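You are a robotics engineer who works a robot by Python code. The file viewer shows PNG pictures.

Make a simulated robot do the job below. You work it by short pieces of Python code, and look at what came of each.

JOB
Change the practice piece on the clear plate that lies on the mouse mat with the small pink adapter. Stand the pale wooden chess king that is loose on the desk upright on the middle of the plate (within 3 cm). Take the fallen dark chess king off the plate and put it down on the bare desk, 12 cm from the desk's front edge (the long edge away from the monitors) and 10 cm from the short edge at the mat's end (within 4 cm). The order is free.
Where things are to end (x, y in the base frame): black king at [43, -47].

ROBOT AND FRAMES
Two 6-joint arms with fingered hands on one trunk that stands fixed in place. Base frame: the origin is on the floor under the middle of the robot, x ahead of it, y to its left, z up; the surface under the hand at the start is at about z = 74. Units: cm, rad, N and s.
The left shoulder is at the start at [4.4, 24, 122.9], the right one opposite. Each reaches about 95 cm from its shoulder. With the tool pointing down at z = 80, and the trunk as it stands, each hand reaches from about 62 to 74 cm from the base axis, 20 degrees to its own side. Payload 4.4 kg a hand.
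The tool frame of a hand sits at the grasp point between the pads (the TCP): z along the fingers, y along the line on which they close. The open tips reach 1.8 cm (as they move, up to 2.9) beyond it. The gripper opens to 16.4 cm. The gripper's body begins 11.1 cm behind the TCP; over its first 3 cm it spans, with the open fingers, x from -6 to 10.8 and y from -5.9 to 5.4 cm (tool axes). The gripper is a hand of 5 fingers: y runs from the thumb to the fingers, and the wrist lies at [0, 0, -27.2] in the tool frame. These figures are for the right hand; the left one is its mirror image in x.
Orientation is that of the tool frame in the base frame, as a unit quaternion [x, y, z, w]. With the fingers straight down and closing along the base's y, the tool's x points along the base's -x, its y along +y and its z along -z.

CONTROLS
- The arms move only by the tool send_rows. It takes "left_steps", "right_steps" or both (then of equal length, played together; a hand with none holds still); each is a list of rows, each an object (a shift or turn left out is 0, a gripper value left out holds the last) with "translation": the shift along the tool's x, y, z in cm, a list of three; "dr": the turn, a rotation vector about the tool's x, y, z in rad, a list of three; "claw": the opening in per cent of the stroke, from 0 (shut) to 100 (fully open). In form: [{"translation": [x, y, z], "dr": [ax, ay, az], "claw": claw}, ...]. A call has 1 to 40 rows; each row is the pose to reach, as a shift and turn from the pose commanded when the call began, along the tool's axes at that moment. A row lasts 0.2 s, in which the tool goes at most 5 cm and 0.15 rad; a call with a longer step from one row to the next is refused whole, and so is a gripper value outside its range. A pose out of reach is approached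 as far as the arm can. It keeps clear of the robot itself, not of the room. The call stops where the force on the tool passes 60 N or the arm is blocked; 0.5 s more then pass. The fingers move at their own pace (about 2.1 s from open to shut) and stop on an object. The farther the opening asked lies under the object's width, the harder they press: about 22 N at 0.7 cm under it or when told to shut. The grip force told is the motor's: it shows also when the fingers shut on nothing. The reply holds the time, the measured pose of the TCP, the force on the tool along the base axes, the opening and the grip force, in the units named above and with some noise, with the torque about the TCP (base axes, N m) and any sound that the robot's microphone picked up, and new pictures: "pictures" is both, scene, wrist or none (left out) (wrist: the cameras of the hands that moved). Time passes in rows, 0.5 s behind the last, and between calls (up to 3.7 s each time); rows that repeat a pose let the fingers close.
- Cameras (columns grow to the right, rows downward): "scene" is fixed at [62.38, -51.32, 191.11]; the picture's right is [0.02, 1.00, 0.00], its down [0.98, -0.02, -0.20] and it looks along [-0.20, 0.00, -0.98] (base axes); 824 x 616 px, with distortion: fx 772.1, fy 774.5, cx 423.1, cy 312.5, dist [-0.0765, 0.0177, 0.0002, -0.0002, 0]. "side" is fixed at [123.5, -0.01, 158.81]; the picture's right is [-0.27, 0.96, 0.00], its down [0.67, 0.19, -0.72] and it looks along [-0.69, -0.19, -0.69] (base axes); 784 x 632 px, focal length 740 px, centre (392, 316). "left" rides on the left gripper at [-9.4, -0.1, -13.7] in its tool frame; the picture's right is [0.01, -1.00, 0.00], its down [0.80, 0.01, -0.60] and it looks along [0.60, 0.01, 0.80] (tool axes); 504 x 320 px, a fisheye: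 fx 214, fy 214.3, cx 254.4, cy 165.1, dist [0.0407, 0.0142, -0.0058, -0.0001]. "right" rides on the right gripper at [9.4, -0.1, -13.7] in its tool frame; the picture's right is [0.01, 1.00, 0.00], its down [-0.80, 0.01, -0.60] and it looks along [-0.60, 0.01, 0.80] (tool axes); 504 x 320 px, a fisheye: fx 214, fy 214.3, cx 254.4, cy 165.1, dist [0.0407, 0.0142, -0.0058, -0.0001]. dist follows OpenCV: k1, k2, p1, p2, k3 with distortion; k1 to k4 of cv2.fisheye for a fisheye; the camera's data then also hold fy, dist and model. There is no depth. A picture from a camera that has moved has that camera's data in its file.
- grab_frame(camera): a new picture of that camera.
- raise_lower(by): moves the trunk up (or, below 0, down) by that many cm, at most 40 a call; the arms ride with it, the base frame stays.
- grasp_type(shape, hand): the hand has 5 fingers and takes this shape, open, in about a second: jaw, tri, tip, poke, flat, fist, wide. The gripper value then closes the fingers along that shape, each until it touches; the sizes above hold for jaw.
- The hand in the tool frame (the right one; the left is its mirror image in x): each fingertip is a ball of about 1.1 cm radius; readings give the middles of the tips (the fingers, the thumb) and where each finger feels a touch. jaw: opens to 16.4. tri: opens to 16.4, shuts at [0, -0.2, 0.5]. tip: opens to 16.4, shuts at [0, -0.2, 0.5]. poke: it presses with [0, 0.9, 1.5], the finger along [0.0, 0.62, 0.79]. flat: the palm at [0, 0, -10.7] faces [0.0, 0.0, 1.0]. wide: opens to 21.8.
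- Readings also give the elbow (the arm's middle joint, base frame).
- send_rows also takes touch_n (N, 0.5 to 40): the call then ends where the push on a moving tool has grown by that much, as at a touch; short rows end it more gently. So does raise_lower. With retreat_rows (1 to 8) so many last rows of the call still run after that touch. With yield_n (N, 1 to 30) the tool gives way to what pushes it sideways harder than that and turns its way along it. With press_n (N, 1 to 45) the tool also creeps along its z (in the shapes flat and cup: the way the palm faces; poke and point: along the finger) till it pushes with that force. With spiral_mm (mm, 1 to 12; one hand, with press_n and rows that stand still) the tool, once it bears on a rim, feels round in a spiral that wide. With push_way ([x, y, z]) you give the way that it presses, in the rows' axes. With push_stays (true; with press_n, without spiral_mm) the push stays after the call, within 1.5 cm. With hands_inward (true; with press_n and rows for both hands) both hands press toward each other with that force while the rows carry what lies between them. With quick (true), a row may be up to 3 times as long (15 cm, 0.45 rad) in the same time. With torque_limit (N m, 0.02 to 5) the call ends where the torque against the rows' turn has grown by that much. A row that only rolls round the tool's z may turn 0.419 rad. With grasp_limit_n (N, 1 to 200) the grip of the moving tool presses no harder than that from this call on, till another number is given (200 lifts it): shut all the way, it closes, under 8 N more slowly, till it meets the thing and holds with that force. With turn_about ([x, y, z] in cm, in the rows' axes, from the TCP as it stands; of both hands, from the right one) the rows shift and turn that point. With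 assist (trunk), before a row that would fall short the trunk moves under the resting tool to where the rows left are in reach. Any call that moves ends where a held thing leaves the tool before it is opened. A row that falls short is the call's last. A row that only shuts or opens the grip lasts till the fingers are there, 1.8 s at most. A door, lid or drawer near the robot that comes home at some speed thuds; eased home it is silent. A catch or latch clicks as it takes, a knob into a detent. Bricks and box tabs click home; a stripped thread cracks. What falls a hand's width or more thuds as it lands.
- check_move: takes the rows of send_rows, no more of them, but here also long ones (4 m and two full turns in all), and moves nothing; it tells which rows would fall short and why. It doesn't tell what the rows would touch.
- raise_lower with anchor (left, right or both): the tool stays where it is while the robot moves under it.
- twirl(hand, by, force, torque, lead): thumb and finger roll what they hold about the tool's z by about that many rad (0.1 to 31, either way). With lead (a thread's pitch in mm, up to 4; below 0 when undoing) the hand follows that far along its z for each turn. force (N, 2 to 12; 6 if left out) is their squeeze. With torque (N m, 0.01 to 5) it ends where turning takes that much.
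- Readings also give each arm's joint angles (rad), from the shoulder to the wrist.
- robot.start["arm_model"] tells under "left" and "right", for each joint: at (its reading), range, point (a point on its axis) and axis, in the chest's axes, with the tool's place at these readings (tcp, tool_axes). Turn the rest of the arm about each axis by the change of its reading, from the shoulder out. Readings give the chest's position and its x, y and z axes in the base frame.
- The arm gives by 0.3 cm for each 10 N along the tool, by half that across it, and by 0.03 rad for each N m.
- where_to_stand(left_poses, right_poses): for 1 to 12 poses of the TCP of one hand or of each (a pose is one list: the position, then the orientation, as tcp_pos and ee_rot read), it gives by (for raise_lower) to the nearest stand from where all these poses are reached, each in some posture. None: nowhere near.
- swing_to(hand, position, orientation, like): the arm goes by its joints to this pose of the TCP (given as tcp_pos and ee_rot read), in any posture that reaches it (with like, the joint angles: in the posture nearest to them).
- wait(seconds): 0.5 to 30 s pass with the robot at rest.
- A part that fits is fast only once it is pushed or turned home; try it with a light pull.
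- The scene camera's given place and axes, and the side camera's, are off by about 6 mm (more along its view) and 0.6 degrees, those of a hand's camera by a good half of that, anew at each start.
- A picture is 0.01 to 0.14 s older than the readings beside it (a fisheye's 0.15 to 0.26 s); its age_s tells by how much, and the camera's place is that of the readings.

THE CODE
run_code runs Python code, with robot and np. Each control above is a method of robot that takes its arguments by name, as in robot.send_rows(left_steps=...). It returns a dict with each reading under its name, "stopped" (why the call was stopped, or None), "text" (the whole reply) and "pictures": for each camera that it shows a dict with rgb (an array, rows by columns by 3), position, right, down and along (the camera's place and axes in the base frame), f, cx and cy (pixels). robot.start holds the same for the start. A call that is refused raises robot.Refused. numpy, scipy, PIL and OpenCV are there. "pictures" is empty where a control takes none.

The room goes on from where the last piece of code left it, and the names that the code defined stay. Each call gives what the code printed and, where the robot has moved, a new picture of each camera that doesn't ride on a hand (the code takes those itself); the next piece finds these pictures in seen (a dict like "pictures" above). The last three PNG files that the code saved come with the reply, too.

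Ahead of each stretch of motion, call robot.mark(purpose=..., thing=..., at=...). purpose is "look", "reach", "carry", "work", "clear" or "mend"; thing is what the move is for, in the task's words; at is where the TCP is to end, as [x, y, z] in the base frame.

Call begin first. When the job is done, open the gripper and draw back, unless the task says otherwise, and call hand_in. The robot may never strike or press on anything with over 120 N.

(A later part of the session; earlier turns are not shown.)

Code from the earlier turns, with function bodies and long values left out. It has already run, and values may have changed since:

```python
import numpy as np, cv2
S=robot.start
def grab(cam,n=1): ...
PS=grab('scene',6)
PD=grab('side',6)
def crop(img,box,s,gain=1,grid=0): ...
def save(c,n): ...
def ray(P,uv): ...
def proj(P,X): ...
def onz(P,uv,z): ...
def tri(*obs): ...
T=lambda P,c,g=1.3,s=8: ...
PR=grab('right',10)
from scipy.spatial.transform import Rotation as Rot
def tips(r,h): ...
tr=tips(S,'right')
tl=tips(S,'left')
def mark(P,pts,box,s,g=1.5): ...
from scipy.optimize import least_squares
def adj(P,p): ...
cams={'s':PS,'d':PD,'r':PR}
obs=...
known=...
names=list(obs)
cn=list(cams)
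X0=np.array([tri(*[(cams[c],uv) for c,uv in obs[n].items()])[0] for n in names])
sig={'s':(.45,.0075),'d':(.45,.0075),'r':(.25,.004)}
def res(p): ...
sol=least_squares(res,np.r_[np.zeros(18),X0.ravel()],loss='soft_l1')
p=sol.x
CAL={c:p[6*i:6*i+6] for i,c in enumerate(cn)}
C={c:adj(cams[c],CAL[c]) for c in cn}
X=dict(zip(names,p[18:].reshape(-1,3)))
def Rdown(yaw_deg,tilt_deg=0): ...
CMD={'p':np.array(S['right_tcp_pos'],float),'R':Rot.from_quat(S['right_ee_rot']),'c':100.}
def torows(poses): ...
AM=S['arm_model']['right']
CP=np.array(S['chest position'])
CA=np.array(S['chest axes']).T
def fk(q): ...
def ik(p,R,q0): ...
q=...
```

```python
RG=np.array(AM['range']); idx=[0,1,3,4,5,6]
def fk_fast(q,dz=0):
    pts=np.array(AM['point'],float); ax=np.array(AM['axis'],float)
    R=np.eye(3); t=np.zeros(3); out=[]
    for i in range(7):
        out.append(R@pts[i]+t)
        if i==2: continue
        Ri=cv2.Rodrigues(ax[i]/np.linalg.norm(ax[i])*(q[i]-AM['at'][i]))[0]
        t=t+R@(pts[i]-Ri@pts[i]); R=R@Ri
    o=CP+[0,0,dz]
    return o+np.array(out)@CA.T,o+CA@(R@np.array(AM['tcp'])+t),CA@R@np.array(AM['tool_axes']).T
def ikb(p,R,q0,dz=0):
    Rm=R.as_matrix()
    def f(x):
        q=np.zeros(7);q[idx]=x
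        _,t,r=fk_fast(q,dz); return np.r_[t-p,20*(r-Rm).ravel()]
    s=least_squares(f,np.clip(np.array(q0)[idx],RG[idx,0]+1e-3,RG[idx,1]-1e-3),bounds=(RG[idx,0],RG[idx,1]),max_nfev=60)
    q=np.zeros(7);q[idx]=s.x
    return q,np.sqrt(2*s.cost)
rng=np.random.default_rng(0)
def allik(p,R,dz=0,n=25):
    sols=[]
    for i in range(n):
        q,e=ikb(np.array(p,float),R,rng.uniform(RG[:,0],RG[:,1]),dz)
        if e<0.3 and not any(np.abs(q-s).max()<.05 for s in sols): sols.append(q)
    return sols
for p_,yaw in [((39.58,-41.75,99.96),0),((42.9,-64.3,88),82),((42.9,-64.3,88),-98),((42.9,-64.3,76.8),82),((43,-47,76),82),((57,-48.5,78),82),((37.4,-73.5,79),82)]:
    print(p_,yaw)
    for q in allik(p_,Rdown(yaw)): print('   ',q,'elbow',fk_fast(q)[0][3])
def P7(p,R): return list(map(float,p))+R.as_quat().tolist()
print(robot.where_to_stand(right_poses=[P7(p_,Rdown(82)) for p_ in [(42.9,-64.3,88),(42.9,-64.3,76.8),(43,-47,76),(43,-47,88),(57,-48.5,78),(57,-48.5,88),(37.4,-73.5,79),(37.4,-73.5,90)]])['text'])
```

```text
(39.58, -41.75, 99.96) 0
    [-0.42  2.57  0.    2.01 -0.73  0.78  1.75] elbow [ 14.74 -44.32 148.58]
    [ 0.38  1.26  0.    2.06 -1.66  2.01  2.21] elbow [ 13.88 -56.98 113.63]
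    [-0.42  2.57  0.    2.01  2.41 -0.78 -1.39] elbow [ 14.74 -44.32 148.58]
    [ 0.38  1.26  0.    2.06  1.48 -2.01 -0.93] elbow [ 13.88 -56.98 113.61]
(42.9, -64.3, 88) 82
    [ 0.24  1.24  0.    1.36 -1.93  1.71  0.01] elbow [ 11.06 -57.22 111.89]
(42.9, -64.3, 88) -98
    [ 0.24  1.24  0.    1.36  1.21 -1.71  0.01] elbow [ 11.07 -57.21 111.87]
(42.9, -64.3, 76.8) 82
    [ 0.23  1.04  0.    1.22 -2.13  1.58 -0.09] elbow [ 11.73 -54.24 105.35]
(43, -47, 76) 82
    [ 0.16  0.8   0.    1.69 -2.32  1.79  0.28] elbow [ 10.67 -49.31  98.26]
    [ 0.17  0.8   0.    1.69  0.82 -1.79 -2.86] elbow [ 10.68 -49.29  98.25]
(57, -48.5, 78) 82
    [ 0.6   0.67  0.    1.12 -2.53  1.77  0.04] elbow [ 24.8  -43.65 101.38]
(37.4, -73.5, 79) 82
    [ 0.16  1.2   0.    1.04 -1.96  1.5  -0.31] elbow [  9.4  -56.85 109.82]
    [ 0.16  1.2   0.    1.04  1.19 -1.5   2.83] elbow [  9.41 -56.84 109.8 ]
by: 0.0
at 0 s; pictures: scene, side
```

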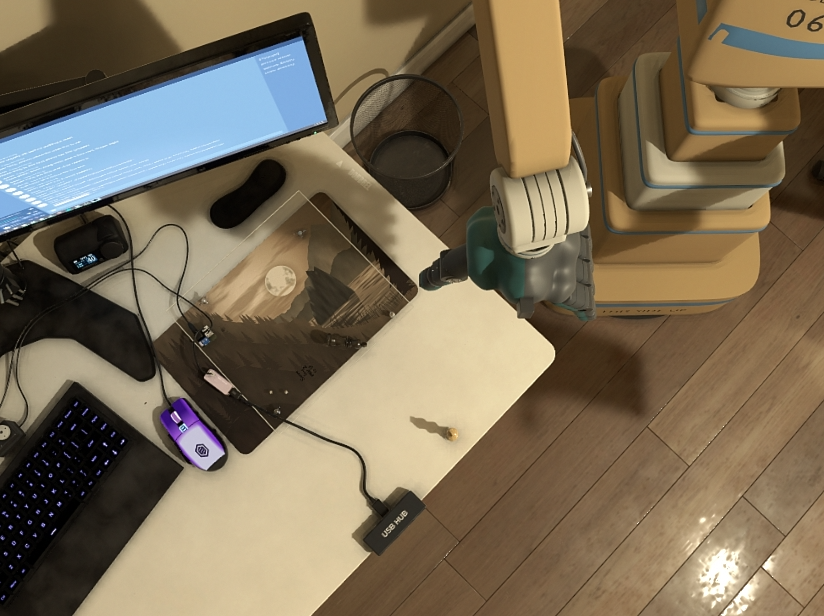

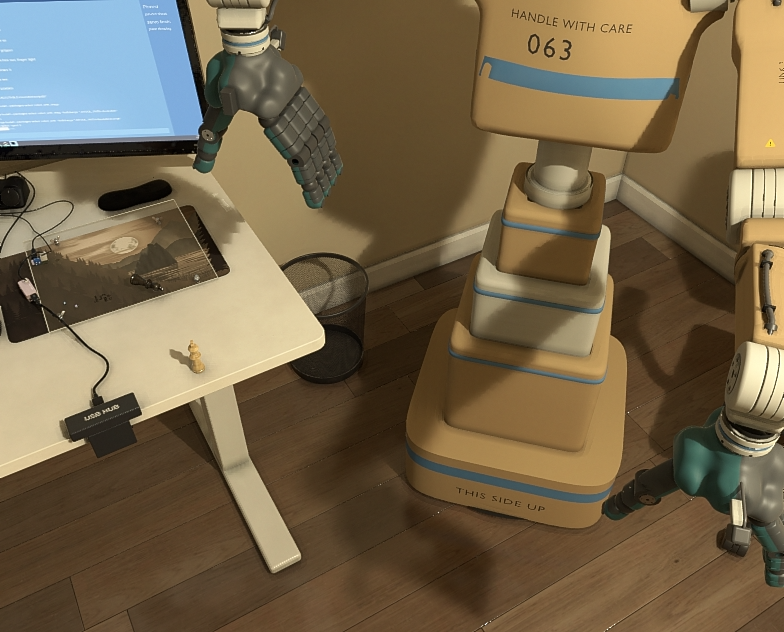

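```python
save(np.hstack([crop(PS['rgb'],(250,0,360,170),5,1.5,10),crop(PD['rgb'],(130,0,240,170),5,1.5,10)]),'a.png')
tg=[((42.9,-64.3,86),82),((42.9,-64.3,76.8),82),((43,-47,76),82),((43,-47,86),82),((57,-48.5,78),82),((57,-48.5,86),82),((37.4,-73.5,79),82),((37.4,-73.5,88),82)]
for dz in (-30,-25,-20,-15,-10):
    print('up posture dz',dz)
    for p_,yaw in tg:
        q,e=ikb(np.array(p_),Rdown(yaw),[-.6,2.4,0,1.6,-.6,.8,.2],dz); print('   ',p_,q,round(e,2),fk_fast(q,dz)[0][3])
for dz in (5,10,15):
    print('out posture dz',dz)
    for p_,yaw in tg:
        q,e=ikb(np.array(p_),Rdown(yaw),[.24,1.1,0,1.3,-2,1.6,0],dz); print('   ',p_,q,round(e,2),fk_fast(q,dz)[0][3])
```

```text
up posture dz -30
    (42.9, -64.3, 86) [-0.52  2.43  0.    1.1  -0.58  1.44 -0.31] 0.0 [ 14.26 -48.46 115.02]
    (42.9, -64.3, 76.8) [-0.63  2.39  0.    1.25 -0.57  1.21 -0.29] 0.0 [ 15.03 -49.66 113.13]
    (43, -47, 76) [-0.4   2.54  0.    1.76 -0.63  1.01  0.13] 0.0 [ 14.   -45.04 118.37]
    (43, -47, 86) [-0.23  2.55  0.    1.63 -0.59  1.28  0.11] 0.0 [ 11.08 -44.22 120.16]
    (57, -48.5, 78) [-0.52  2.57  0.    1.52 -0.39  0.92 -0.12] 8.57 [ 16.31 -44.66 117.45]
    (57, -48.5, 86) [-0.4   2.57  0.    1.44 -0.41  1.09 -0.1 ] 8.75 [ 14.38 -44.26 118.81]
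    (37.4, -73.5, 79) [-0.63  2.25  0.    1.01 -0.65  1.37 -0.49] 0.0 [ 12.24 -52.89 110.29]
    (37.4, -73.5, 88) [-0.61  2.33  0.    0.79 -0.59  1.59 -0.57] 0.0 [ 13.67 -51.09 112.12]
up posture dz -25
    (42.9, -64.3, 86) [-0.56  2.4   0.    1.2  -0.59  1.31 -0.29] 0.0 [ 14.32 -49.34 118.99]
    (42.9, -64.3, 76.8) [-0.75  2.42  0.    1.28 -0.51  1.08 -0.32] 0.0 [ 16.7  -49.54 117.04]
    (43, -47, 76) [-0.52  2.57  0.    1.79 -0.61  0.86  0.11] 0.16 [ 16.35 -44.67 122.42]
    (43, -47, 86) [-0.29  2.53  0.    1.71 -0.63  1.15  0.13] 0.0 [ 12.18 -44.98 124.2 ]
    (57, -48.5, 78) [-0.59  2.57  0.    1.57 -0.37  0.8  -0.15] 8.93 [ 17.52 -44.97 121.42]
    (57, -48.5, 86) [-0.47  2.57  0.    1.49 -0.4   0.98 -0.11] 8.53 [ 15.58 -44.5  123.01]
    (37.4, -73.5, 79) [-0.75  2.25  0.    1.06 -0.59  1.24 -0.51] 0.0 [ 13.09 -53.09 114.37]
    (37.4, -73.5, 88) [-0.59  2.27  0.    0.93 -0.65  1.47 -0.51] 0.0 [ 12.43 -52.29 116.15]
up posture dz -20
    (42.9, -64.3, 86) [-0.65  2.39  0.    1.26 -0.57  1.19 -0.29] 0.0 [ 15.24 -49.68 122.97]
    (42.9, -64.3, 76.8) [-0.9   2.47  0.    1.29 -0.39  0.95 -0.39] 0.0 [ 19.14 -48.97 120.57]
    (43, -47, 76) [-0.63  2.57  0.    1.83 -0.61  0.71  0.09] 1.1 [ 17.98 -45.1  125.97]
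    (43, -47, 86) [-0.4   2.54  0.    1.76 -0.63  1.01  0.13] 0.0 [ 14.   -45.04 128.37]
    (57, -48.5, 78) [-0.68  2.57  0.    1.61 -0.33  0.69 -0.2 ] 9.67 [ 18.7  -45.33 125.23]
    (57, -48.5, 86) [-0.55  2.57  0.    1.54 -0.38  0.87 -0.13] 8.67 [ 16.79 -44.78 127.06]
    (37.4, -73.5, 79) [-0.92  2.3   0.    1.08 -0.45  1.11 -0.57] 0.0 [ 15.13 -52.72 118.32]
    (37.4, -73.5, 88) [-0.65  2.25  0.    1.02 -0.64  1.35 -0.49] 0.0 [ 12.31 -52.98 120.09]
up posture dz -15
    (42.9, -64.3, 86) [-0.77  2.42  0.    1.29 -0.49  1.06 -0.33] 0.0 [ 17.04 -49.48 126.84]
    (42.9, -64.3, 76.8) [-1.07  2.54  0.    1.27 -0.22  0.85 -0.49] 0.0 [ 22.   -48.11 123.38]
    (43, -47, 76) [-0.74  2.57  0.    1.85 -0.59  0.56  0.05] 2.46 [ 19.51 -45.61 129.29]
    (43, -47, 86) [-0.52  2.57  0.    1.79 -0.61  0.86  0.11] 0.16 [ 16.35 -44.67 132.42]
    (57, -48.5, 78) [-0.76  2.57  0.    1.64 -0.26  0.57 -0.28] 10.78 [ 19.8  -45.73 128.91]
    (57, -48.5, 86) [-0.63  2.57  0.    1.58 -0.36  0.76 -0.17] 9.18 [ 18.   -45.11 130.96]
    (37.4, -73.5, 79) [-1.12  2.37  0.    1.07 -0.25  0.99 -0.67] 0.0 [ 17.94 -52.04 121.53]
    (37.4, -73.5, 88) [-0.78  2.26  0.    1.07 -0.56  1.21 -0.51] 0.0 [ 13.41 -53.05 124.19]
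up posture dz -10
    (42.9, -64.3, 86) [-0.93  2.48  0.    1.29 -0.36  0.93 -0.41] 0.0 [ 19.58 -48.85 130.28]
    (42.9, -64.3, 76.8) [-1.15  2.57  0.    1.32 -0.13  0.71 -0.55] 1.34 [ 23.23 -47.85 126.94]
    (43, -47, 76) [-0.85  2.57  0.    1.86 -0.52  0.41 -0.05] 4.24 [ 20.85 -46.18 132.41]
    (43, -47, 86) [-0.63  2.57  0.    1.83 -0.61  0.71  0.09] 1.1 [ 17.98 -45.1  135.97]
    (57, -48.5, 78) [-0.85  2.57  0.    1.67 -0.15  0.46 -0.4 ] 12.28 [ 20.8  -46.16 132.49]
    (57, -48.5, 86) [-0.71  2.57  0.    1.62 -0.31  0.64 -0.23] 10.07 [ 19.15 -45.48 134.72]
    (37.4, -73.5, 79) [-1.15  2.37  0.    1.18 -0.24  0.82 -0.66] 1.71 [ 18.01 -52.23 126.01]
    (37.4, -73.5, 88) [-0.96  2.31  0.    1.08 -0.41  1.08 -0.59] 0.0 [ 15.65 -52.61 128.03]
out posture dz 5
    (42.9, -64.3, 86) [ 0.22  1.12  0.    1.29 -2.05  1.63 -0.05] 0.0 [ 11.31 -55.53 112.67]
    (42.9, -64.3, 76.8) [ 0.24  0.95  0.    1.12 -2.21  1.51 -0.16] 0.0 [ 12.57 -52.49 107.93]
    (43, -47, 76) [ 0.15  0.71  0.    1.6  -2.42  1.71  0.2 ] 0.0 [ 10.29 -47.08 101.02]
    (43, -47, 86) [ 0.19  0.9   0.    1.77 -2.2   1.85  0.36] 0.0 [ 11.32 -51.48 106.01]
    (57, -48.5, 78) [ 0.59  0.62  0.    1.01 -2.58  1.65 -0.  ] 0.0 [ 24.81 -42.3  105.21]
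    (57, -48.5, 86) [ 0.62  0.7   0.    1.18 -2.5   1.83  0.07] 0.0 [ 25.01 -44.38 107.3 ]
    (37.4, -73.5, 79) [ 0.2   1.1   0.    0.93 -2.04  1.43 -0.37] 0.0 [ 10.72 -55.37 112.02]
    (37.4, -73.5, 88) [ 0.14  1.28  0.    1.1  -1.88  1.53 -0.27] 0.0 [  8.7  -57.8  117.31]
out posture dz 10
    (42.9, -64.3, 86) [ 0.23  1.03  0.    1.21 -2.14  1.57 -0.1 ] 0.0 [ 11.83 -53.97 114.93]
    (42.9, -64.3, 76.8) [ 0.28  0.87  0.    0.97 -2.28  1.42 -0.23] 0.0 [ 13.96 -50.58 111.01]
    (43, -47, 76) [ 0.15  0.64  0.    1.48 -2.51  1.61  0.13] 0.0 [ 10.3  -44.92 104.28]
    (43, -47, 86) [ 0.16  0.8   0.    1.69 -2.32  1.79  0.28] 0.0 [ 10.67 -49.31 108.26]
    (57, -48.5, 78) [ 0.61  0.57  0.    0.86 -2.62  1.52 -0.05] 0.0 [ 25.44 -40.81 109.64]
    (57, -48.5, 86) [ 0.6   0.65  0.    1.09 -2.55  1.72  0.03] 0.0 [ 24.74 -43.13 110.85]
    (37.4, -73.5, 79) [ 0.26  1.01  0.    0.77 -2.13  1.35 -0.46] 0.0 [ 12.81 -53.59 114.78]
    (37.4, -73.5, 88) [ 0.17  1.18  0.    1.02 -1.97  1.48 -0.32] 0.0 [  9.62 -56.58 119.23]
out posture dz 15
    (42.9, -64.3, 86) [ 0.25  0.94  0.    1.1  -2.22  1.49 -0.17] 0.0 [ 12.75 -52.2  117.58]
    (42.9, -64.3, 76.8) [ 0.34  0.79  0.    0.77 -2.34  1.3  -0.33] 0.0 [ 16.29 -48.51 114.81]
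    (43, -47, 76) [ 0.16  0.57  0.    1.34 -2.57  1.5   0.06] 0.0 [ 10.83 -42.91 108.01]
    (43, -47, 86) [ 0.15  0.71  0.    1.6  -2.42  1.71  0.2 ] 0.0 [ 10.29 -47.08 111.02]
    (57, -48.5, 78) [ 0.66  0.53  0.    0.62 -2.65  1.35 -0.12] 0.0 [ 27.22 -39.05 115.14]
    (57, -48.5, 86) [ 0.6   0.6   0.    0.96 -2.6   1.6  -0.02] 0.0 [ 24.97 -41.72 114.89]
    (37.4, -73.5, 79) [ 0.38  0.92  0.    0.5  -2.2   1.24 -0.6 ] 0.0 [ 16.66 -51.39 118.67]
    (37.4, -73.5, 88) [ 0.21  1.08  0.    0.9  -2.06  1.42 -0.39] 0.0 [ 11.06 -55.04 121.52]
at 0 s; pictures: a.png
```

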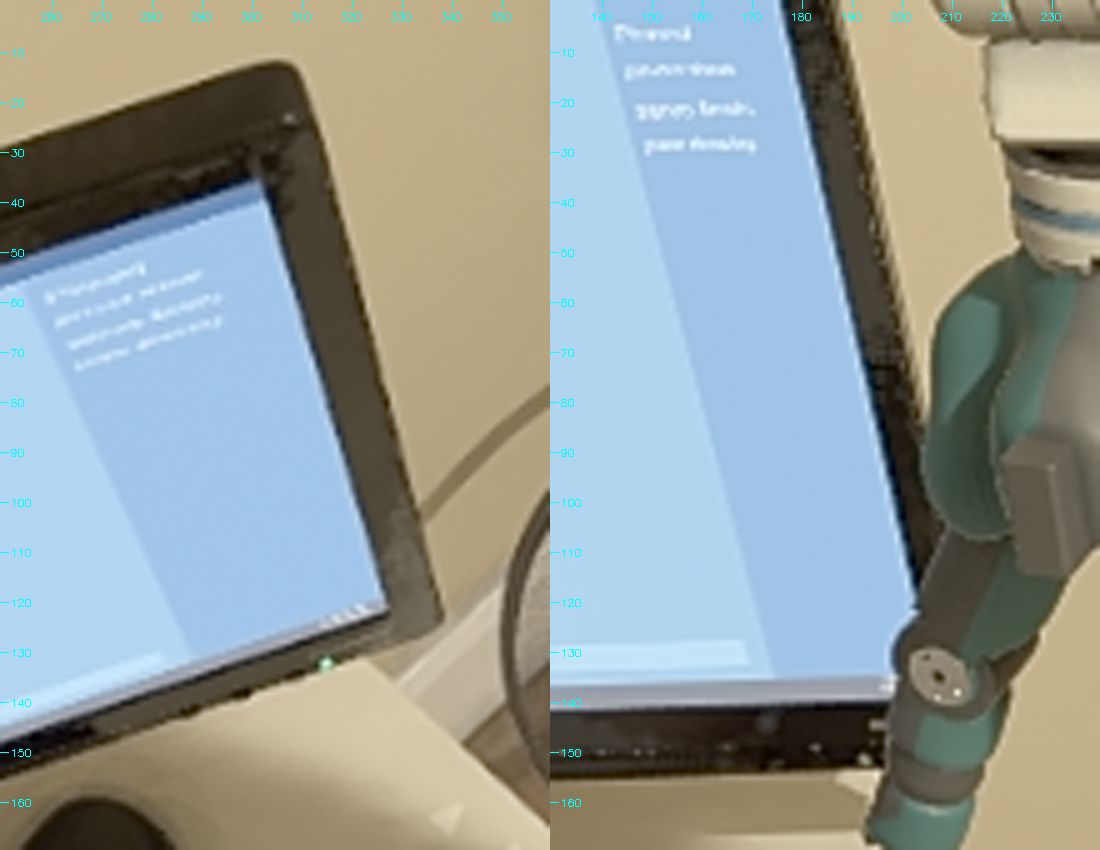

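```python
print('text1 start',tri((C['s'],(259,59.5)),(C['d'],(143,6))))
print('text4 end',tri((C['s'],(294,63.5)),(C['d'],(171,28.5))))
print('panel low',tri((C['s'],(288.5,131)),(C['d'],(174.5,135))))
print('bar end',tri((C['s'],(282,131.5)),(C['d'],(169,129.5))))
a=tri((C['s'],(259,59.5)),(C['d'],(143,6)))[0]; b=tri((C['s'],(288.5,131)),(C['d'],(174.5,135)))[0]
# direction along the monitor from its lower screen edge
e0=onz(C['s'],(327,121.5),b[2]-.8); e1=onz(C['s'],(0,233),b[2]-.8); dirm=(e1-e0)/np.linalg.norm(e1-e0)
n=np.cross(dirm,a-b); n/=np.linalg.norm(n); print('normal',n,dirm)
def onpl(P,uv):
    o,d=ray(P,uv); return o+d*((b-o)@n)/(d@n)
MON=[onpl(C['s'],uv) for uv in [(311,20),(338,124),(0,128),(0,245)]]
print(MON, onpl(C['d'],(187,0)),onpl(C['d'],(205,88)))
```

```text
text1 start (array([ 16.31, -70.5 , 111.83]), [0.01, 0.01])
text4 end (array([ 14.66, -67.23, 107.84]), [0.0, 0.0])
panel low (array([ 13.37, -71.87,  86.41]), [0.04, 0.04])
bar end (array([ 14.02, -72.47,  87.81]), [0.06, 0.06])
normal [-0.94 -0.31  0.13] [ 0.32 -0.95  0.  ]
[array([ 14.75, -63.77, 117.01]), array([ 10.57, -65.05,  82.54]), array([ 25.93, -97.51, 116.27]), array([  27.83, -117.68,   80.05])] [ 14.11 -63.58 112.69] [ 12.18 -64.34  96.38]
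at 0 s; pictures: none, as the robot has not moved
```

```python
# monitor as a point cloud (front face and 3.5 cm behind)
up=MON[0]-MON[1]
MP=np.array([MON[1]+up*s+dirm*t+n*k for s in np.linspace(0,1.02,36) for t in np.linspace(0,50,51) for k in (0,3.5)])
def segd(a,b):
    d=b-a; t=np.clip((MP-a)@d/(d@d),0,1); return np.linalg.norm(MP-(a+t[:,None]*d),axis=1).min()
def clear(q,dz):
    P_,t,R=fk_fast(q,dz)
    return np.array([segd(P_[1],P_[3]),segd(P_[3],P_[5]),segd(P_[5],t)])
print(Rdown(82,6).apply([0,0,-27.2]),Rdown(82,6).apply([[0,2,.7],[0,-2,.3]]))
tg=[(42.9,-64.3,87),(42.9,-64.3,76.8),(43,-56,82),(43,-47,76),(43,-47,84),(57,-48.5,85),(57,-48.5,78),(47,-61,83),(37.4,-73.5,81),(37.4,-73.5,79),(37.4,-73.5,85),(42,-66,90)]
for tilt in (-6,6):
  for dz in (10,13,16):
    print('tilt',tilt,'dz',dz)
    for p_ in tg:
        q,e=ikb(np.array(p_),Rdown(82,tilt),[.24,1.1,0,1.3,-2,1.6,0],dz); print('   ',p_,q,round(e,2),fk_fast(q,dz)[0][3],clear(q,dz))
```

```text
15.14 -52.9  115.  ] [10.96 10.42 29.21]
    (42.9, -64.3, 76.8) [ 0.4   0.84  0.    0.8  -2.37  1.5  -0.29] 0.0 [ 17.87 -49.26 111.65] [15.15 14.72 30.49]
    (43, -56, 82) [ 0.26  0.84  0.    1.29 -2.32  1.71  0.01] 0.0 [ 13.7  -49.89 110.05] [14.14 13.8  32.54]
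    (43, -47, 76) [ 0.23  0.62  0.    1.37 -2.52  1.71  0.09] 0.0 [ 13.23 -44.13 104.58] [20.09 19.98 36.56]
    (43, -47, 84) [ 0.24  0.73  0.    1.55 -2.38  1.86  0.2 ] 0.0 [ 13.26 -47.29 107.17] [16.84 16.83 35.57]
    (57, -48.5, 85) [ 0.71  0.61  0.    0.87 -2.61  1.74 -0.04] 0.0 [ 27.9  -41.41 112.68] [26.24 26.24 47.69]
    (57, -48.5, 78) [ 0.75  0.55  0.    0.6  -2.66  1.52 -0.12] 0.0 [ 29.46 -39.22 112.79] [28.84 28.9  48.58]
    (47, -61, 83) [ 0.46  0.84  0.    0.95 -2.38  1.66 -0.18] 0.0 [ 19.51 -49.18 112.76] [15.62 15.61 34.6 ]
    (37.4, -73.5, 81) [ 0.39  1.    0.    0.66 -2.24  1.48 -0.49] 0.0 [ 16.23 -52.96 115.87] [10.96  9.34 21.89]
    (37.4, -73.5, 79) [ 0.43  0.97  0.    0.56 -2.27  1.42 -0.54] 0.0 [ 17.62 -52.12 115.52] [12.08 10.67 22.14]
    (37.4, -73.5, 85) [ 0.33  1.07  0.    0.8  -2.17  1.56 -0.42] 0.0 [ 14.38 -54.39 117.19] [ 9.38  7.3  21.39]
    (42, -66, 90) [ 0.33  1.06  0.    1.11 -2.15  1.73 -0.16] 0.0 [ 14.35 -54.28 116.96] [ 9.51  8.64 27.52]
tilt -6 dz 13
    (42.9, -64.3, 87) [ 0.35  0.94  0.    1.03 -2.27  1.65 -0.19] 0.0 [ 15.65 -51.92 116.77] [11.89 11.27 29.21]
    (42.9, -64.3, 76.8) [ 0.45  0.79  0.    0.66 -2.41  1.41 -0.35] 0.0 [ 19.54 -47.98 114.33] [16.65 16.2  30.49]
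    (43, -56, 82) [ 0.27  0.79  0.    1.22 -2.37  1.65 -0.03] 0.0 [ 14.07 -48.74 111.94] [15.22 14.77 32.54]
    (43, -47, 76) [ 0.24  0.58  0.    1.29 -2.56  1.64  0.05] 0.0 [ 13.56 -43.   106.9 ] [21.13 20.95 36.56]
    (43, -47, 84) [ 0.23  0.69  0.    1.49 -2.44  1.81  0.16] 0.0 [ 13.12 -46.09 109.06] [17.98 17.92 35.57]
    (57, -48.5, 85) [ 0.72  0.59  0.    0.78 -2.63  1.65 -0.07] 0.0 [ 28.29 -40.56 115.42] [26.9  26.9  47.69]
    (57, -48.5, 78) [ 0.84  0.53  0.    0.34 -2.69  1.36 -0.19] 0.0 [ 31.75 -37.68 117.75] [30.94 31.08 48.58]
    (47, -61, 83) [ 0.48  0.8   0.    0.86 -2.42  1.59 -0.22] 0.0 [ 20.26 -48.13 115.06] [16.69 16.65 34.6 ]
    (37.4, -73.5, 81) [ 0.46  0.95  0.    0.49 -2.29  1.39 -0.57] 0.0 [ 18.53 -51.64 118.49] [12.68 11.16 21.89]
    (37.4, -73.5, 79) [ 0.59  0.92  0.    0.23 -2.35  1.28 -0.68] 0.0 [ 22.23 -50.16 119.75] [15.6  14.12 22.14]
    (37.4, -73.5, 85) [ 0.37  1.02  0.    0.7  -2.22  1.5  -0.47] 0.0 [ 15.68 -53.35 119.14] [10.53  8.51 21.39]
    (42, -66, 90) [ 0.33  1.01  0.    1.06 -2.2   1.68 -0.19] 0.0 [ 14.76 -53.39 118.58] [10.39  9.5  27.52]
tilt -6 dz 16
    (42.9, -64.3, 87) [ 0.36  0.9   0.    0.95 -2.31  1.59 -0.23] 0.0 [ 16.36 -50.86 118.72] [13.01 12.31 29.21]
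    (42.9, -64.3, 76.8) [ 0.54  0.75  0.    0.43 -2.45  1.29 -0.44] 0.0 [ 22.47 -46.39 117.96] [18.96 18.44 30.49]
    (43, -56, 82) [ 0.28  0.75  0.    1.13 -2.42  1.59 -0.07] 0.0 [ 14.64 -47.57 114.02] [16.31 15.77 32.54]
    (43, -47, 76) [ 0.25  0.54  0.    1.19 -2.6   1.56  0.02] 0.0 [ 14.13 -41.9  109.41] [22.14 21.88 36.56]
    (43, -47, 84) [ 0.23  0.64  0.    1.42 -2.49  1.75  0.12] 0.0 [ 13.12 -44.91 111.12] [19.1  18.94 35.57]
    (57, -48.5, 85) [ 0.74  0.56  0.    0.65 -2.66  1.56 -0.11] 0.0 [ 29.07 -39.59 118.58] [28.05 28.05 47.69]
    (57, -48.5, 78) [ 0.88  0.51  0.    0.18 -2.69  1.22 -0.23] 0.9 [ 32.75 -36.65 121.54] [32.6  32.71 47.69]
    (47, -61, 83) [ 0.51  0.77  0.    0.74 -2.46  1.51 -0.26] 0.0 [ 21.37 -46.98 117.66] [17.99 17.91 34.6 ]
    (37.4, -73.5, 81) [ 0.61  0.9   0.    0.18 -2.36  1.24 -0.7 ] 0.31 [ 22.8  -49.78 122.78] [16.86 14.72 21.75]
    (37.4, -73.5, 79) [ 0.59  0.88  0.    0.18 -2.35  1.2  -0.7 ] 1.0 [ 22.51 -49.41 121.87] [16.78 14.61 21.7 ]
    (37.4, -73.5, 85) [ 0.43  0.97  0.    0.56 -2.27  1.42 -0.54] 0.0 [ 17.62 -52.12 121.52] [12.55 10.47 21.39]
    (42, -66, 90) [ 0.34  0.97  0.    0.99 -2.25  1.63 -0.23] 0.0 [ 15.35 -52.41 120.34] [11.65 10.68 27.52]
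tilt 6 dz 10
    (42.9, -64.3, 87) [ 0.11  1.1   0.    1.33 -2.04  1.44 -0.04] 0.0 [  8.49 -55.49 116.37] [ 9.84  6.47 24.16]
    (42.9, -64.3, 76.8) [ 0.17  0.9   0.    1.1  -2.21  1.31 -0.18] 0.0 [ 10.52 -51.61 110.9 ] [12.87 10.21 25.44]
    (43, -56, 82) [ 0.07  0.92  0.    1.5  -2.24  1.47  0.11] 0.0 [  7.63 -52.15 110.82] [13.31 11.12 27.49]
    (43, -47, 76) [ 0.06  0.65  0.    1.58 -2.51  1.51  0.16] 0.0 [  7.44 -45.53 104.16] [19.59 18.51 32.14]
    (43, -47, 84) [ 0.07  0.8   0.    1.75 -2.36  1.64  0.29] 0.0 [  7.7  -49.39 107.62] [15.88 15.16 31.17]
    (57, -48.5, 85) [ 0.5   0.66  0.    1.22 -2.53  1.63  0.07] 0.0 [ 21.78 -44.07 109.15] [21.46 21.46 42.71]
    (57, -48.5, 78) [ 0.5   0.58  0.    1.04 -2.59  1.47 -0.  ] 0.0 [ 22.1  -41.93 107.7 ] [23.68 23.68 43.59]
    (47, -61, 83) [ 0.24  0.92  0.    1.23 -2.23  1.46 -0.06] 0.0 [ 12.65 -51.88 112.09] [12.17 11.23 29.56]
    (37.4, -73.5, 81) [ 0.1   1.09  0.    0.97 -1.98  1.27 -0.38] 0.0 [  8.21 -55.34 115.99] [10.07  3.66 16.85]
    (37.4, -73.5, 79) [ 0.13  1.05  0.    0.91 -2.01  1.24 -0.41] 0.0 [  9.01 -54.61 114.91] [10.57  4.52 17.1 ]
    (37.4, -73.5, 85) [ 0.06  1.17  0.    1.07 -1.91  1.31 -0.32] 0.0 [  6.96 -56.67 118.46] [ 9.38  2.16 16.34]
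    (42, -66, 90) [ 0.09  1.19  0.    1.35 -1.95  1.44 -0.04] 0.0 [  7.66 -56.87 119.16] [ 8.93  4.79 22.51]
tilt 6 dz 13
    (42.9, -64.3, 87) [ 0.12  1.04  0.    1.28 -2.1   1.41 -0.08] 0.0 [  8.9  -54.42 117.54] [10.77  7.26 24.16]
    (42.9, -64.3, 76.8) [ 0.2   0.85  0.    1.   -2.25  1.25 -0.24] 0.0 [ 11.58 -50.37 112.75] [13.82 11.26 25.44]
    (43, -56, 82) [ 0.08  0.86  0.    1.44 -2.29  1.43  0.06] 0.0 [  7.91 -50.82 112.23] [14.55 12.1  27.49]
    (43, -47, 76) [ 0.07  0.61  0.    1.5  -2.55  1.45  0.12] 0.0 [  7.64 -44.2  106.22] [20.8  19.5  32.14]
    (43, -47, 84) [ 0.07  0.74  0.    1.69 -2.42  1.6   0.24] 0.0 [  7.48 -47.91 109.15] [17.35 16.38 31.17]
    (57, -48.5, 85) [ 0.49  0.63  0.    1.15 -2.56  1.56  0.04] 0.0 [ 21.78 -43.17 111.41] [22.13 22.13 42.71]
    (57, -48.5, 78) [ 0.51  0.55  0.    0.94 -2.61  1.38 -0.04] 0.0 [ 22.64 -40.97 110.42] [24.56 24.56 43.59]
    (47, -61, 83) [ 0.25  0.87  0.    1.16 -2.28  1.41 -0.1 ] 0.0 [ 13.15 -50.74 113.83] [13.21 12.18 29.56]
    (37.4, -73.5, 81) [ 0.14  1.03  0.    0.88 -2.02  1.23 -0.43] 0.0 [  9.47 -54.24 117.41] [10.83  4.69 16.85]
    (37.4, -73.5, 79) [ 0.18  0.99  0.    0.8  -2.05  1.2  -0.48] 0.0 [ 10.53 -53.45 116.51] [11.15  5.68 17.1 ]
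    (37.4, -73.5, 85) [ 0.09  1.11  0.    1.   -1.96  1.28 -0.36] 0.0 [  7.85 -55.69 119.57] [ 9.98  2.98 16.34]
    (42, -66, 90) [ 0.1   1.12  0.    1.3  -2.01  1.41 -0.08] 0.0 [  8.01 -55.93 120.11] [ 9.8   5.67 22.51]
tilt 6 dz 16
    (42.9, -64.3, 87) [ 0.14  0.98  0.    1.21 -2.15  1.37 -0.12] 0.0 [  9.45 -53.29 118.89] [11.77  8.12 24.16]
    (42.9, -64.3, 76.8) [ 0.24  0.8   0.    0.88 -2.28  1.19 -0.3 ] 0.0 [ 12.99 -49.1  114.87] [14.83 12.44 25.44]
    (43, -56, 82) [ 0.09  0.8   0.    1.36 -2.34  1.38  0.02] 0.0 [  8.34 -49.48 113.85] [15.62 13.06 27.49]
    (43, -47, 76) [ 0.08  0.56  0.    1.41 -2.58  1.38  0.08] 0.0 [  8.06 -42.95 108.46] [21.89 20.41 32.14]
    (43, -47, 84) [ 0.06  0.69  0.    1.63 -2.47  1.55  0.19] 0.0 [  7.4  -46.46 110.89] [18.74 17.49 31.17]
    (57, -48.5, 85) [ 0.49  0.59  0.    1.07 -2.58  1.49  0.01] 0.0 [ 21.98 -42.25 113.84] [22.88 22.88 42.71]
    (57, -48.5, 78) [ 0.54  0.53  0.    0.81 -2.63  1.29 -0.08] 0.0 [ 23.57 -39.95 113.46] [25.6  25.6  43.59]
    (47, -61, 83) [ 0.27  0.83  0.    1.08 -2.31  1.36 -0.14] 0.0 [ 13.85 -49.57 115.75] [14.27 13.17 29.56]
    (37.4, -73.5, 81) [ 0.2   0.97  0.    0.76 -2.06  1.18 -0.5 ] 0.0 [ 11.15 -53.04 119.12] [11.42  5.93 16.85]
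    (37.4, -73.5, 79) [ 0.24  0.94  0.    0.65 -2.08  1.14 -0.56] 0.0 [ 12.65 -52.16 118.49] [11.81  7.16 17.1 ]
    (37.4, -73.5, 85) [ 0.13  1.05  0.    0.91 -2.01  1.24 -0.41] 0.0 [  9.01 -54.61 120.91] [10.9   4.   16.34]
    (42, -66, 90) [ 0.11  1.06  0.    1.24 -2.07  1.38 -0.12] 0.0 [  8.49 -54.89 121.23] [10.87  6.7  22.51]
at 0 s; pictures: none, as the robot has not moved
```

```python
dz=12
q0=np.array(S['right_joint angles']); 
HOV=np.array([43.4,-63.5,87.5])
q1,e=ikb(HOV,Rdown(82,-6),[.3,1,0,1.1,-2.2,1.6,0],dz); print(q1,e)
ok=True
for s in np.linspace(0,1,11):
    q=q0+(q1-q0)*s; P_,t,R=fk_fast(q,dz); c=clear(q,dz); print(round(s,1),t,R[:,2],P_[3],c); ok&=c.min()>9
print(ok)
if ok:
    robot.mark(purpose='reach',thing='fallen dark chess king',at=[42.9,-64.3,76.8])
    r=robot.raise_lower(by=12); print(r['text'])
    r=robot.grasp_type(shape='tri',hand='right'); print(r['text'])
```

```text
[ 0.35  0.95  0.    1.08 -2.26  1.69 -0.16] 0.0018065883914306646
0.0 [ 39.03 -41.42 112.38] [ 0.01  0.   -1.  ] [ 13.72 -45.11 160.45] [42.11 38.72 32.87]
0.1 [ 42.19 -46.03 114.62] [ 0.11 -0.01 -0.99] [ 10.96 -49.16 157.86] [39.92 37.04 32.22]
0.2 [ 44.43 -51.14 116.16] [ 0.19 -0.04 -0.98] [  8.68 -52.67 154.37] [36.93 34.48 31.51]
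0.3 [ 45.77 -56.43 116.64] [ 0.25 -0.07 -0.97] [  7.03 -55.55 150.11] [33.14 31.12 30.67]
0.4 [ 46.32 -61.47 115.78] [ 0.28 -0.1  -0.96] [  6.11 -57.69 145.29] [28.57 27.08 29.22]
0.5 [ 46.24 -65.79 113.46] [ 0.28 -0.12 -0.95] [  5.97 -59.01 140.09] [23.39 22.42 27.31]
0.6 [ 45.78 -68.93 109.69] [ 0.26 -0.13 -0.96] [  6.63 -59.46 134.75] [18.14 17.34 25.45]
0.7 [ 45.14 -70.47 104.74] [ 0.2  -0.12 -0.97] [  8.03 -59.   129.47] [13.23 12.5  24.26]
0.8 [ 44.5  -70.12  99.01] [ 0.12 -0.09 -0.99] [ 10.1  -57.6  124.48] [ 9.73  8.29 24.37]
0.9 [ 43.92 -67.76  93.07] [ 0.02 -0.04 -1.  ] [ 12.7  -55.3  119.96] [ 9.    7.54 26.19]
1.0 [ 43.4 -63.5  87.5] [-0.1   0.01 -0.99] [ 15.66 -52.12 116.09] [11.72 11.25 29.87]
False
at 0 s; pictures: none, as the robot has not moved
```

```python
for H in [(45,-58,89),(46,-57,90),(45,-56,88),(47,-58,90),(46,-60,87)]:
    q1,e=ikb(np.array(H),Rdown(82,-6),[.3,1,0,1.1,-2.2,1.6,0],dz)
    cs=[clear(q0+(q1-q0)*s,dz).min() for s in np.linspace(0,1,21)]
    print(H,q1,round(e,2),round(min(cs),1),clear(q1,dz))
```

```text
(45, -58, 89) [ 0.35  0.91  0.    1.24 -2.28  1.78 -0.01] 0.0 7.7 [12.81 12.7  32.98]
(46, -57, 90) [ 0.38  0.89  0.    1.25 -2.29  1.81  0.  ] 0.0 8.1 [13.33 13.31 34.14]
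(45, -56, 88) [ 0.33  0.87  0.    1.29 -2.3   1.78  0.02] 0.0 7.8 [13.59 13.52 33.7 ]
(47, -58, 90) [ 0.42  0.89  0.    1.18 -2.31  1.8  -0.04] 0.0 8.3 [13.92 13.92 34.77]
(46, -60, 87) [ 0.4   0.88  0.    1.09 -2.33  1.72 -0.11] 0.0 7.9 [13.93 13.88 33.48]
at 0 s; pictures: none, as the robot has not moved
```

```python
for dz in (14,15,16):
  for H in [(45,-60,89),(48,-58,92),(50,-57,94),(52,-55,95),(50,-55,98)]:
    q1,e=ikb(np.array(H),Rdown(82,-6),[.3,1,0,1.1,-2.2,1.6,0],dz)
    cs=[clear(q0+(q1-q0)*s,dz).min() for s in np.linspace(0,1,21)]
    print(dz,H,q1,round(e,2),round(min(cs),1))
  for yaw,tilt in [(82,-6),(82,-3),(110,-6),(125,-6)]:
    o=[]
    for p_ in [(57,-48.5,78.5),(37.4,-73.5,79.3),(37.4,-73.5,84)]:
        q,e=ikb(np.array(p_),Rdown(yaw,tilt),[.24,1.1,0,1.3,-2,1.6,0],dz); o.append((round(q[3],2),round(e,2),round(clear(q,dz).min(),1)))
    print('   ',yaw,tilt,np.array(o).tolist())
```

```text
14 (45, -60, 89) [ 0.37  0.89  0.    1.14 -2.3   1.72 -0.09] 0.0 8.6
14 (48, -58, 92) [ 0.46  0.87  0.    1.13 -2.34  1.79 -0.06] 0.0 9.6
14 (50, -57, 94) [ 0.53  0.85  0.    1.1  -2.37  1.83 -0.06] 0.0 10.4
14 (52, -55, 95) [ 0.59  0.81  0.    1.09 -2.42  1.86 -0.04] 0.0 10.6
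14 (50, -55, 98) [ 0.53  0.88  0.    1.23 -2.32  1.93  0.03] 0.0 10.5
    82 -6 [[0.18, 0.0, 32.5], [0.18, 0.21, 14.6], [0.61, 0.0, 9.6]]
    82 -3 [[0.55, 0.0, 28.7], [0.44, 0.0, 11.1], [0.72, 0.0, 7.7]]
    110 -6 [[0.44, 0.0, 30.6], [0.47, 0.0, 12.0], [0.74, 0.0, 8.7]]
    125 -6 [[0.53, 0.0, 30.0], [0.58, 0.0, 10.9], [0.8, 0.0, 8.1]]
15 (45, -60, 89) [ 0.37  0.88  0.    1.11 -2.32  1.7  -0.1 ] 0.0 9.0
15 (48, -58, 92) [ 0.46  0.86  0.    1.11 -2.36  1.77 -0.07] 0.0 10.1
15 (50, -57, 94) [ 0.53  0.84  0.    1.09 -2.38  1.82 -0.06] 0.0 10.8
15 (52, -55, 95) [ 0.58  0.8   0.    1.07 -2.43  1.84 -0.05] 0.0 11.2
15 (50, -55, 98) [ 0.53  0.87  0.    1.21 -2.33  1.91  0.02] 0.0 11.0
    82 -6 [[0.18, 0.35, 32.6], [0.18, 0.55, 14.6], [0.56, 0.0, 10.3]]
    82 -3 [[0.47, 0.0, 29.4], [0.32, 0.0, 12.4], [0.68, 0.0, 8.3]]
    110 -6 [[0.3, 0.0, 31.9], [0.37, 0.0, 13.0], [0.69, 0.0, 9.2]]
    125 -6 [[0.44, 0.0, 30.8], [0.51, 0.0, 11.7], [0.76, 0.0, 8.5]]
16 (45, -60, 89) [ 0.37  0.86  0.    1.09 -2.33  1.68 -0.11] 0.0 9.5
16 (48, -58, 92) [ 0.46  0.84  0.    1.09 -2.37  1.75 -0.08] 0.0 10.6
16 (50, -57, 94) [ 0.52  0.83  0.    1.07 -2.4   1.8  -0.07] 0.0 11.3
16 (52, -55, 95) [ 0.58  0.79  0.    1.05 -2.44  1.82 -0.06] 0.0 11.7
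16 (50, -55, 98) [ 0.52  0.86  0.    1.2  -2.35  1.9   0.01] 0.0 11.5
    82 -6 [[0.18, 0.71, 32.6], [0.18, 0.89, 14.6], [0.49, 0.0, 11.2]]
    82 -3 [[0.36, 0.0, 30.5], [0.18, 0.21, 14.0], [0.63, 0.0, 8.9]]
    110 -6 [[0.18, 0.27, 33.2], [0.18, 0.11, 15.1], [0.65, 0.0, 9.8]]
    125 -6 [[0.3, 0.0, 32.1], [0.42, 0.0, 12.6], [0.72, 0.0, 9.1]]
at 0 s; pictures: none, as the robot has not moved
```

```python
robot.mark(purpose='reach',thing='fallen dark chess king',at=[42.9,-64.3,76.8])
r=robot.raise_lower(by=13); print(r['text'])
r=robot.grasp_type(shape='tri',hand='right'); print(r['text'])
CP=np.array(r['chest position']); CA=np.array(r['chest axes']).T
q0=np.array(r['right_joint angles']); print(fk_fast(q0)[1])
H=np.array([50,-57,94.])
q1,e=ikb(H,Rdown(82,-6),[.3,1,0,1.1,-2.2,1.6,0])
print(q1,e,[round(clear(q0+(q1-q0)*s,0).min(),1) for s in np.linspace(0,1,21)])
```

```text
t: 2.2
left_tcp_pos: [66.98, 24.19, 88.85]
left_ee_rot: [0.0, 1.0, 0.001, -0.001]
left_force: [1.3, -0.1, -0.2]
left_ft_torque: [0.05, 0.03, 0.0]
left_grip_width: 16.4
left_gripper_force: 0.0
left_shape: jaw
left_fingertips: [[-4.28, 9.3, 0.69], [-1.42, 9.33, 0.64], [1.33, 9.3, 0.58], [4.29, 9.26, 0.64], [-0.02, -9.67, 0.28]]
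left_joint angles: [0.915, 0.211, 0.0, 0.777, 0.246, -1.66, 1.667]
left_elbow: [33.34, 26.8, 116.19]
right_tcp_pos: [39.37, -41.7, 113.43]
right_ee_rot: [-0.001, 1.0, 0.002, 0.012]
right_force: [-0.6, 0.4, -0.3]
right_ft_torque: [0.02, 0.03, 0.02]
right_grip_width: 16.4
right_gripper_force: 0.1
right_shape: jaw
right_fingertips: [[4.29, 9.3, 0.75], [1.35, 9.19, 0.68], [-1.41, 9.31, 0.73], [-4.3, 9.35, 0.76], [-0.01, -9.58, 0.33]]
right_joint angles: [-0.384, 2.529, 0.0, 2.035, -0.778, 0.806, 1.796]
right_elbow: [12.44, -45.5, 161.11]
trunk travel left (down, up): [-60.4, 13.8]
chest position: [0.9, -0.13, 134.87]
chest axes: [[0.9999, 0.0, -0.011], [0.0, 1.0, 0.0015], [0.011, -0.0015, 0.9999]]
t: 3.1
left_tcp_pos: [66.95, 24.24, 88.9]
left_ee_rot: [0.0, 1.0, 0.001, 0.0]
left_force: [0.2, -0.3, -0.3]
left_ft_torque: [0.01, 0.01, 0.02]
left_grip_width: 16.4
left_gripper_force: 0.1
left_shape: jaw
left_fingertips: [[-4.28, 9.3, 0.69], [-1.42, 9.33, 0.64], [1.33, 9.3, 0.58], [4.29, 9.26, 0.64], [-0.02, -9.67, 0.28]]
left_joint angles: [0.915, 0.213, 0.0, 0.777, 0.246, -1.66, 1.667]
left_elbow: [33.41, 26.82, 116.66]
right_tcp_pos: [39.46, -41.66, 113.61]
right_ee_rot: [-0.001, 1.0, 0.002, 0.013]
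right_force: [-0.3, 0.8, -0.4]
right_ft_torque: [0.01, 0.0, 0.03]
right_grip_width: 16.4
right_gripper_force: 0.0
right_shape: tri
right_fingertips: [[4.29, 9.3, 0.75], [1.35, 9.19, 0.68], [-1.41, 9.31, 0.73], [-4.3, 9.35, 0.76], [-0.01, -9.58, 0.33]]
right_joint angles: [-0.38, 2.527, 0.0, 2.039, -0.784, 0.805, 1.799]
right_elbow: [12.2, -45.33, 161.44]
trunk travel left (down, up): [-60.4, 13.8]
chest position: [0.86, -0.13, 134.88]
chest axes: [[0.9999, 0.0, -0.0107], [0.0, 1.0, 0.0015], [0.0107, -0.0015, 0.9999]]
[ 38.69 -41.54 114.  ]
[ 0.54  0.85  0.    1.09 -2.39  1.86 -0.06] 0.0011447792715617415 [np.float64(32.5), np.float64(32.2), np.float64(31.9), np.float64(31.7), np.float64(31.4), np.float64(31.2), np.float64(30.9), np.float64(29.8), np.float64(27.4), np.float64(24.8), np.float64(22.2), np.float64(19.5), np.float64(16.9), np.float64(14.5), np.float64(12.4), np.float64(10.7), np.float64(9.8), np.float64(10.0), np.float64(11.4), np.float64(13.6), np.float64(16.3)]
at 3 s; pictures: scene, side
```

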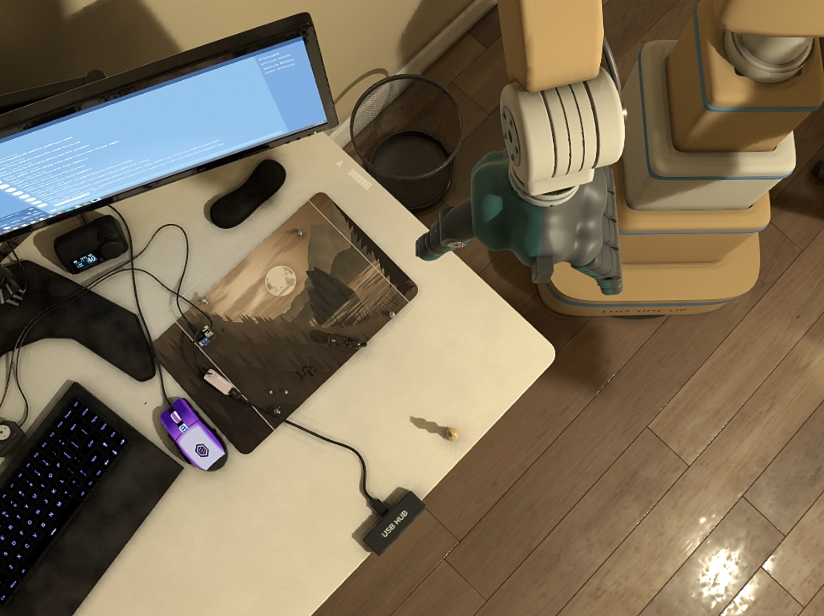

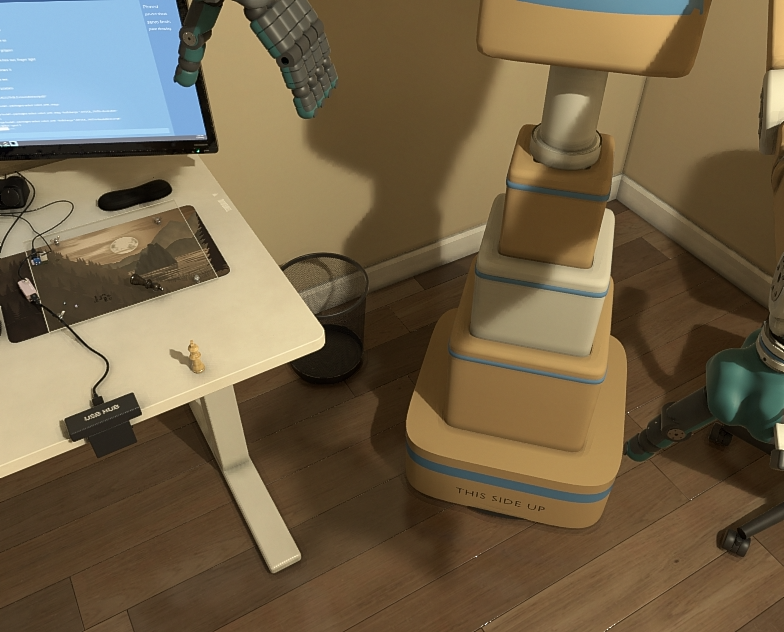

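```python
r=robot.swing_to(hand='right',position=H.tolist(),orientation=Rdown(82,-6).as_quat().tolist(),like=q1.tolist()); print(r['text'])
CMD={'p':H.copy(),'R':Rdown(82,-6),'c':100.}
W1=grab('right',6)
save(crop(W1['rgb'],(0,0,504,320),2,1.3,0),'a.png')
print(proj(W1,[X['dbase'],X['dcol'],X['dtip'],X['pbase'],X['ptop']]))
```

```text
t: 7.7
left_tcp_pos: [66.77, 24.25, 88.87]
left_ee_rot: [0.0, 1.0, 0.001, -0.001]
left_force: [0.7, -0.1, 0.2]
left_ft_torque: [0.0, 0.0, -0.01]
left_grip_width: 16.4
left_gripper_force: 0.1
left_shape: jaw
left_fingertips: [[-4.28, 9.3, 0.69], [-1.42, 9.33, 0.64], [1.33, 9.3, 0.58], [4.29, 9.26, 0.64], [-0.02, -9.67, 0.28]]
left_joint angles: [0.908, 0.213, 0.0, 0.791, 0.246, -1.667, 1.669]
left_elbow: [33.57, 26.79, 116.35]
right_tcp_pos: [50.14, -56.93, 93.8]
right_ee_rot: [-0.656, 0.753, 0.039, -0.036]
right_force: [0.2, 0.5, 0.5]
right_ft_torque: [0.03, 0.01, 0.01]
right_grip_width: 16.4
right_gripper_force: 0.1
right_shape: tri
right_fingertips: [[4.29, 9.3, 0.75], [1.35, 9.19, 0.68], [-1.41, 9.31, 0.73], [-4.3, 9.35, 0.76], [-0.01, -9.58, 0.33]]
right_joint angles: [0.518, 0.859, 0.0, 1.134, -2.367, 1.866, -0.042]
right_elbow: [20.72, -49.42, 117.19]
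trunk travel left (down, up): [-60.4, 13.8]
chest position: [0.99, -0.25, 134.89]
chest axes: [[0.9999, 0.0001, -0.0115], [-0.0001, 1.0, 0.0023], [0.0115, -0.0023, 0.9999]]
[[285.62  16.55]
 [284.45  37.07]
 [282.83  56.06]
 [210.73 138.77]
 [207.93 158.5 ]]
at 8 s; pictures: scene, side, a.png
```

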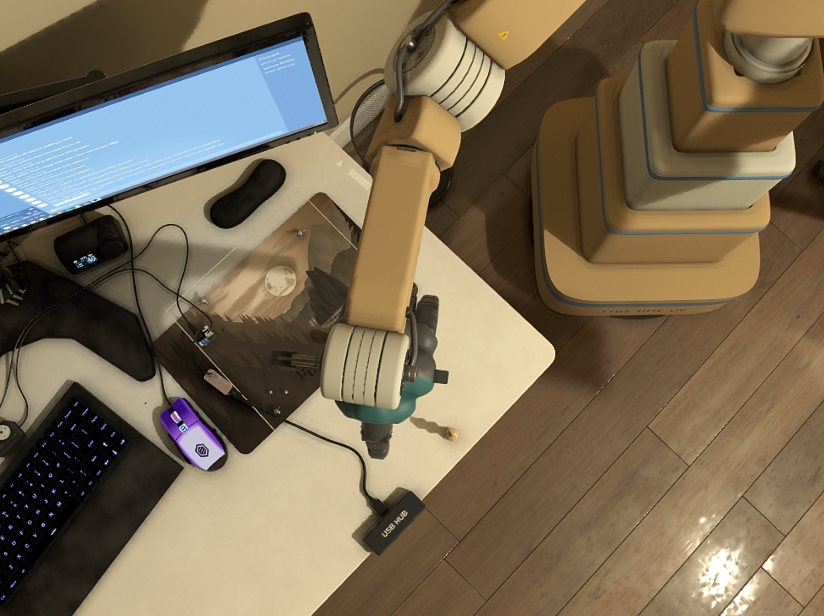

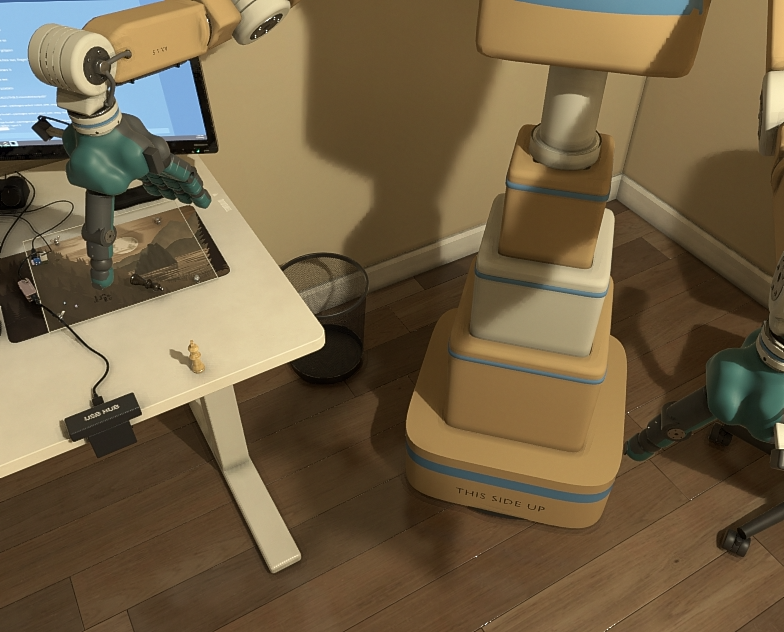

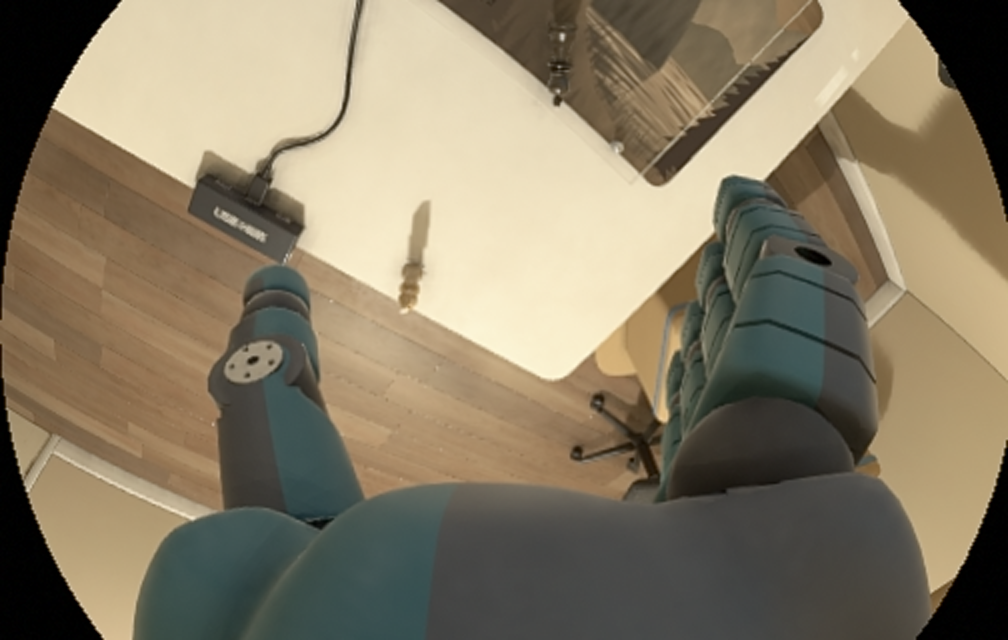

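```python
rW1=r
save(np.hstack([crop(W1['rgb'],(260,0,330,100),8,1.5,10),crop(W1['rgb'],(175,85,235,185),8,1.0,10)]),'a.png')
print(W1['position'],PR['position'])
```

```text
[ 50.43 -66.69 107.61] [ 30.07 -41.71 113.69]
at 8 s; pictures: a.png
```

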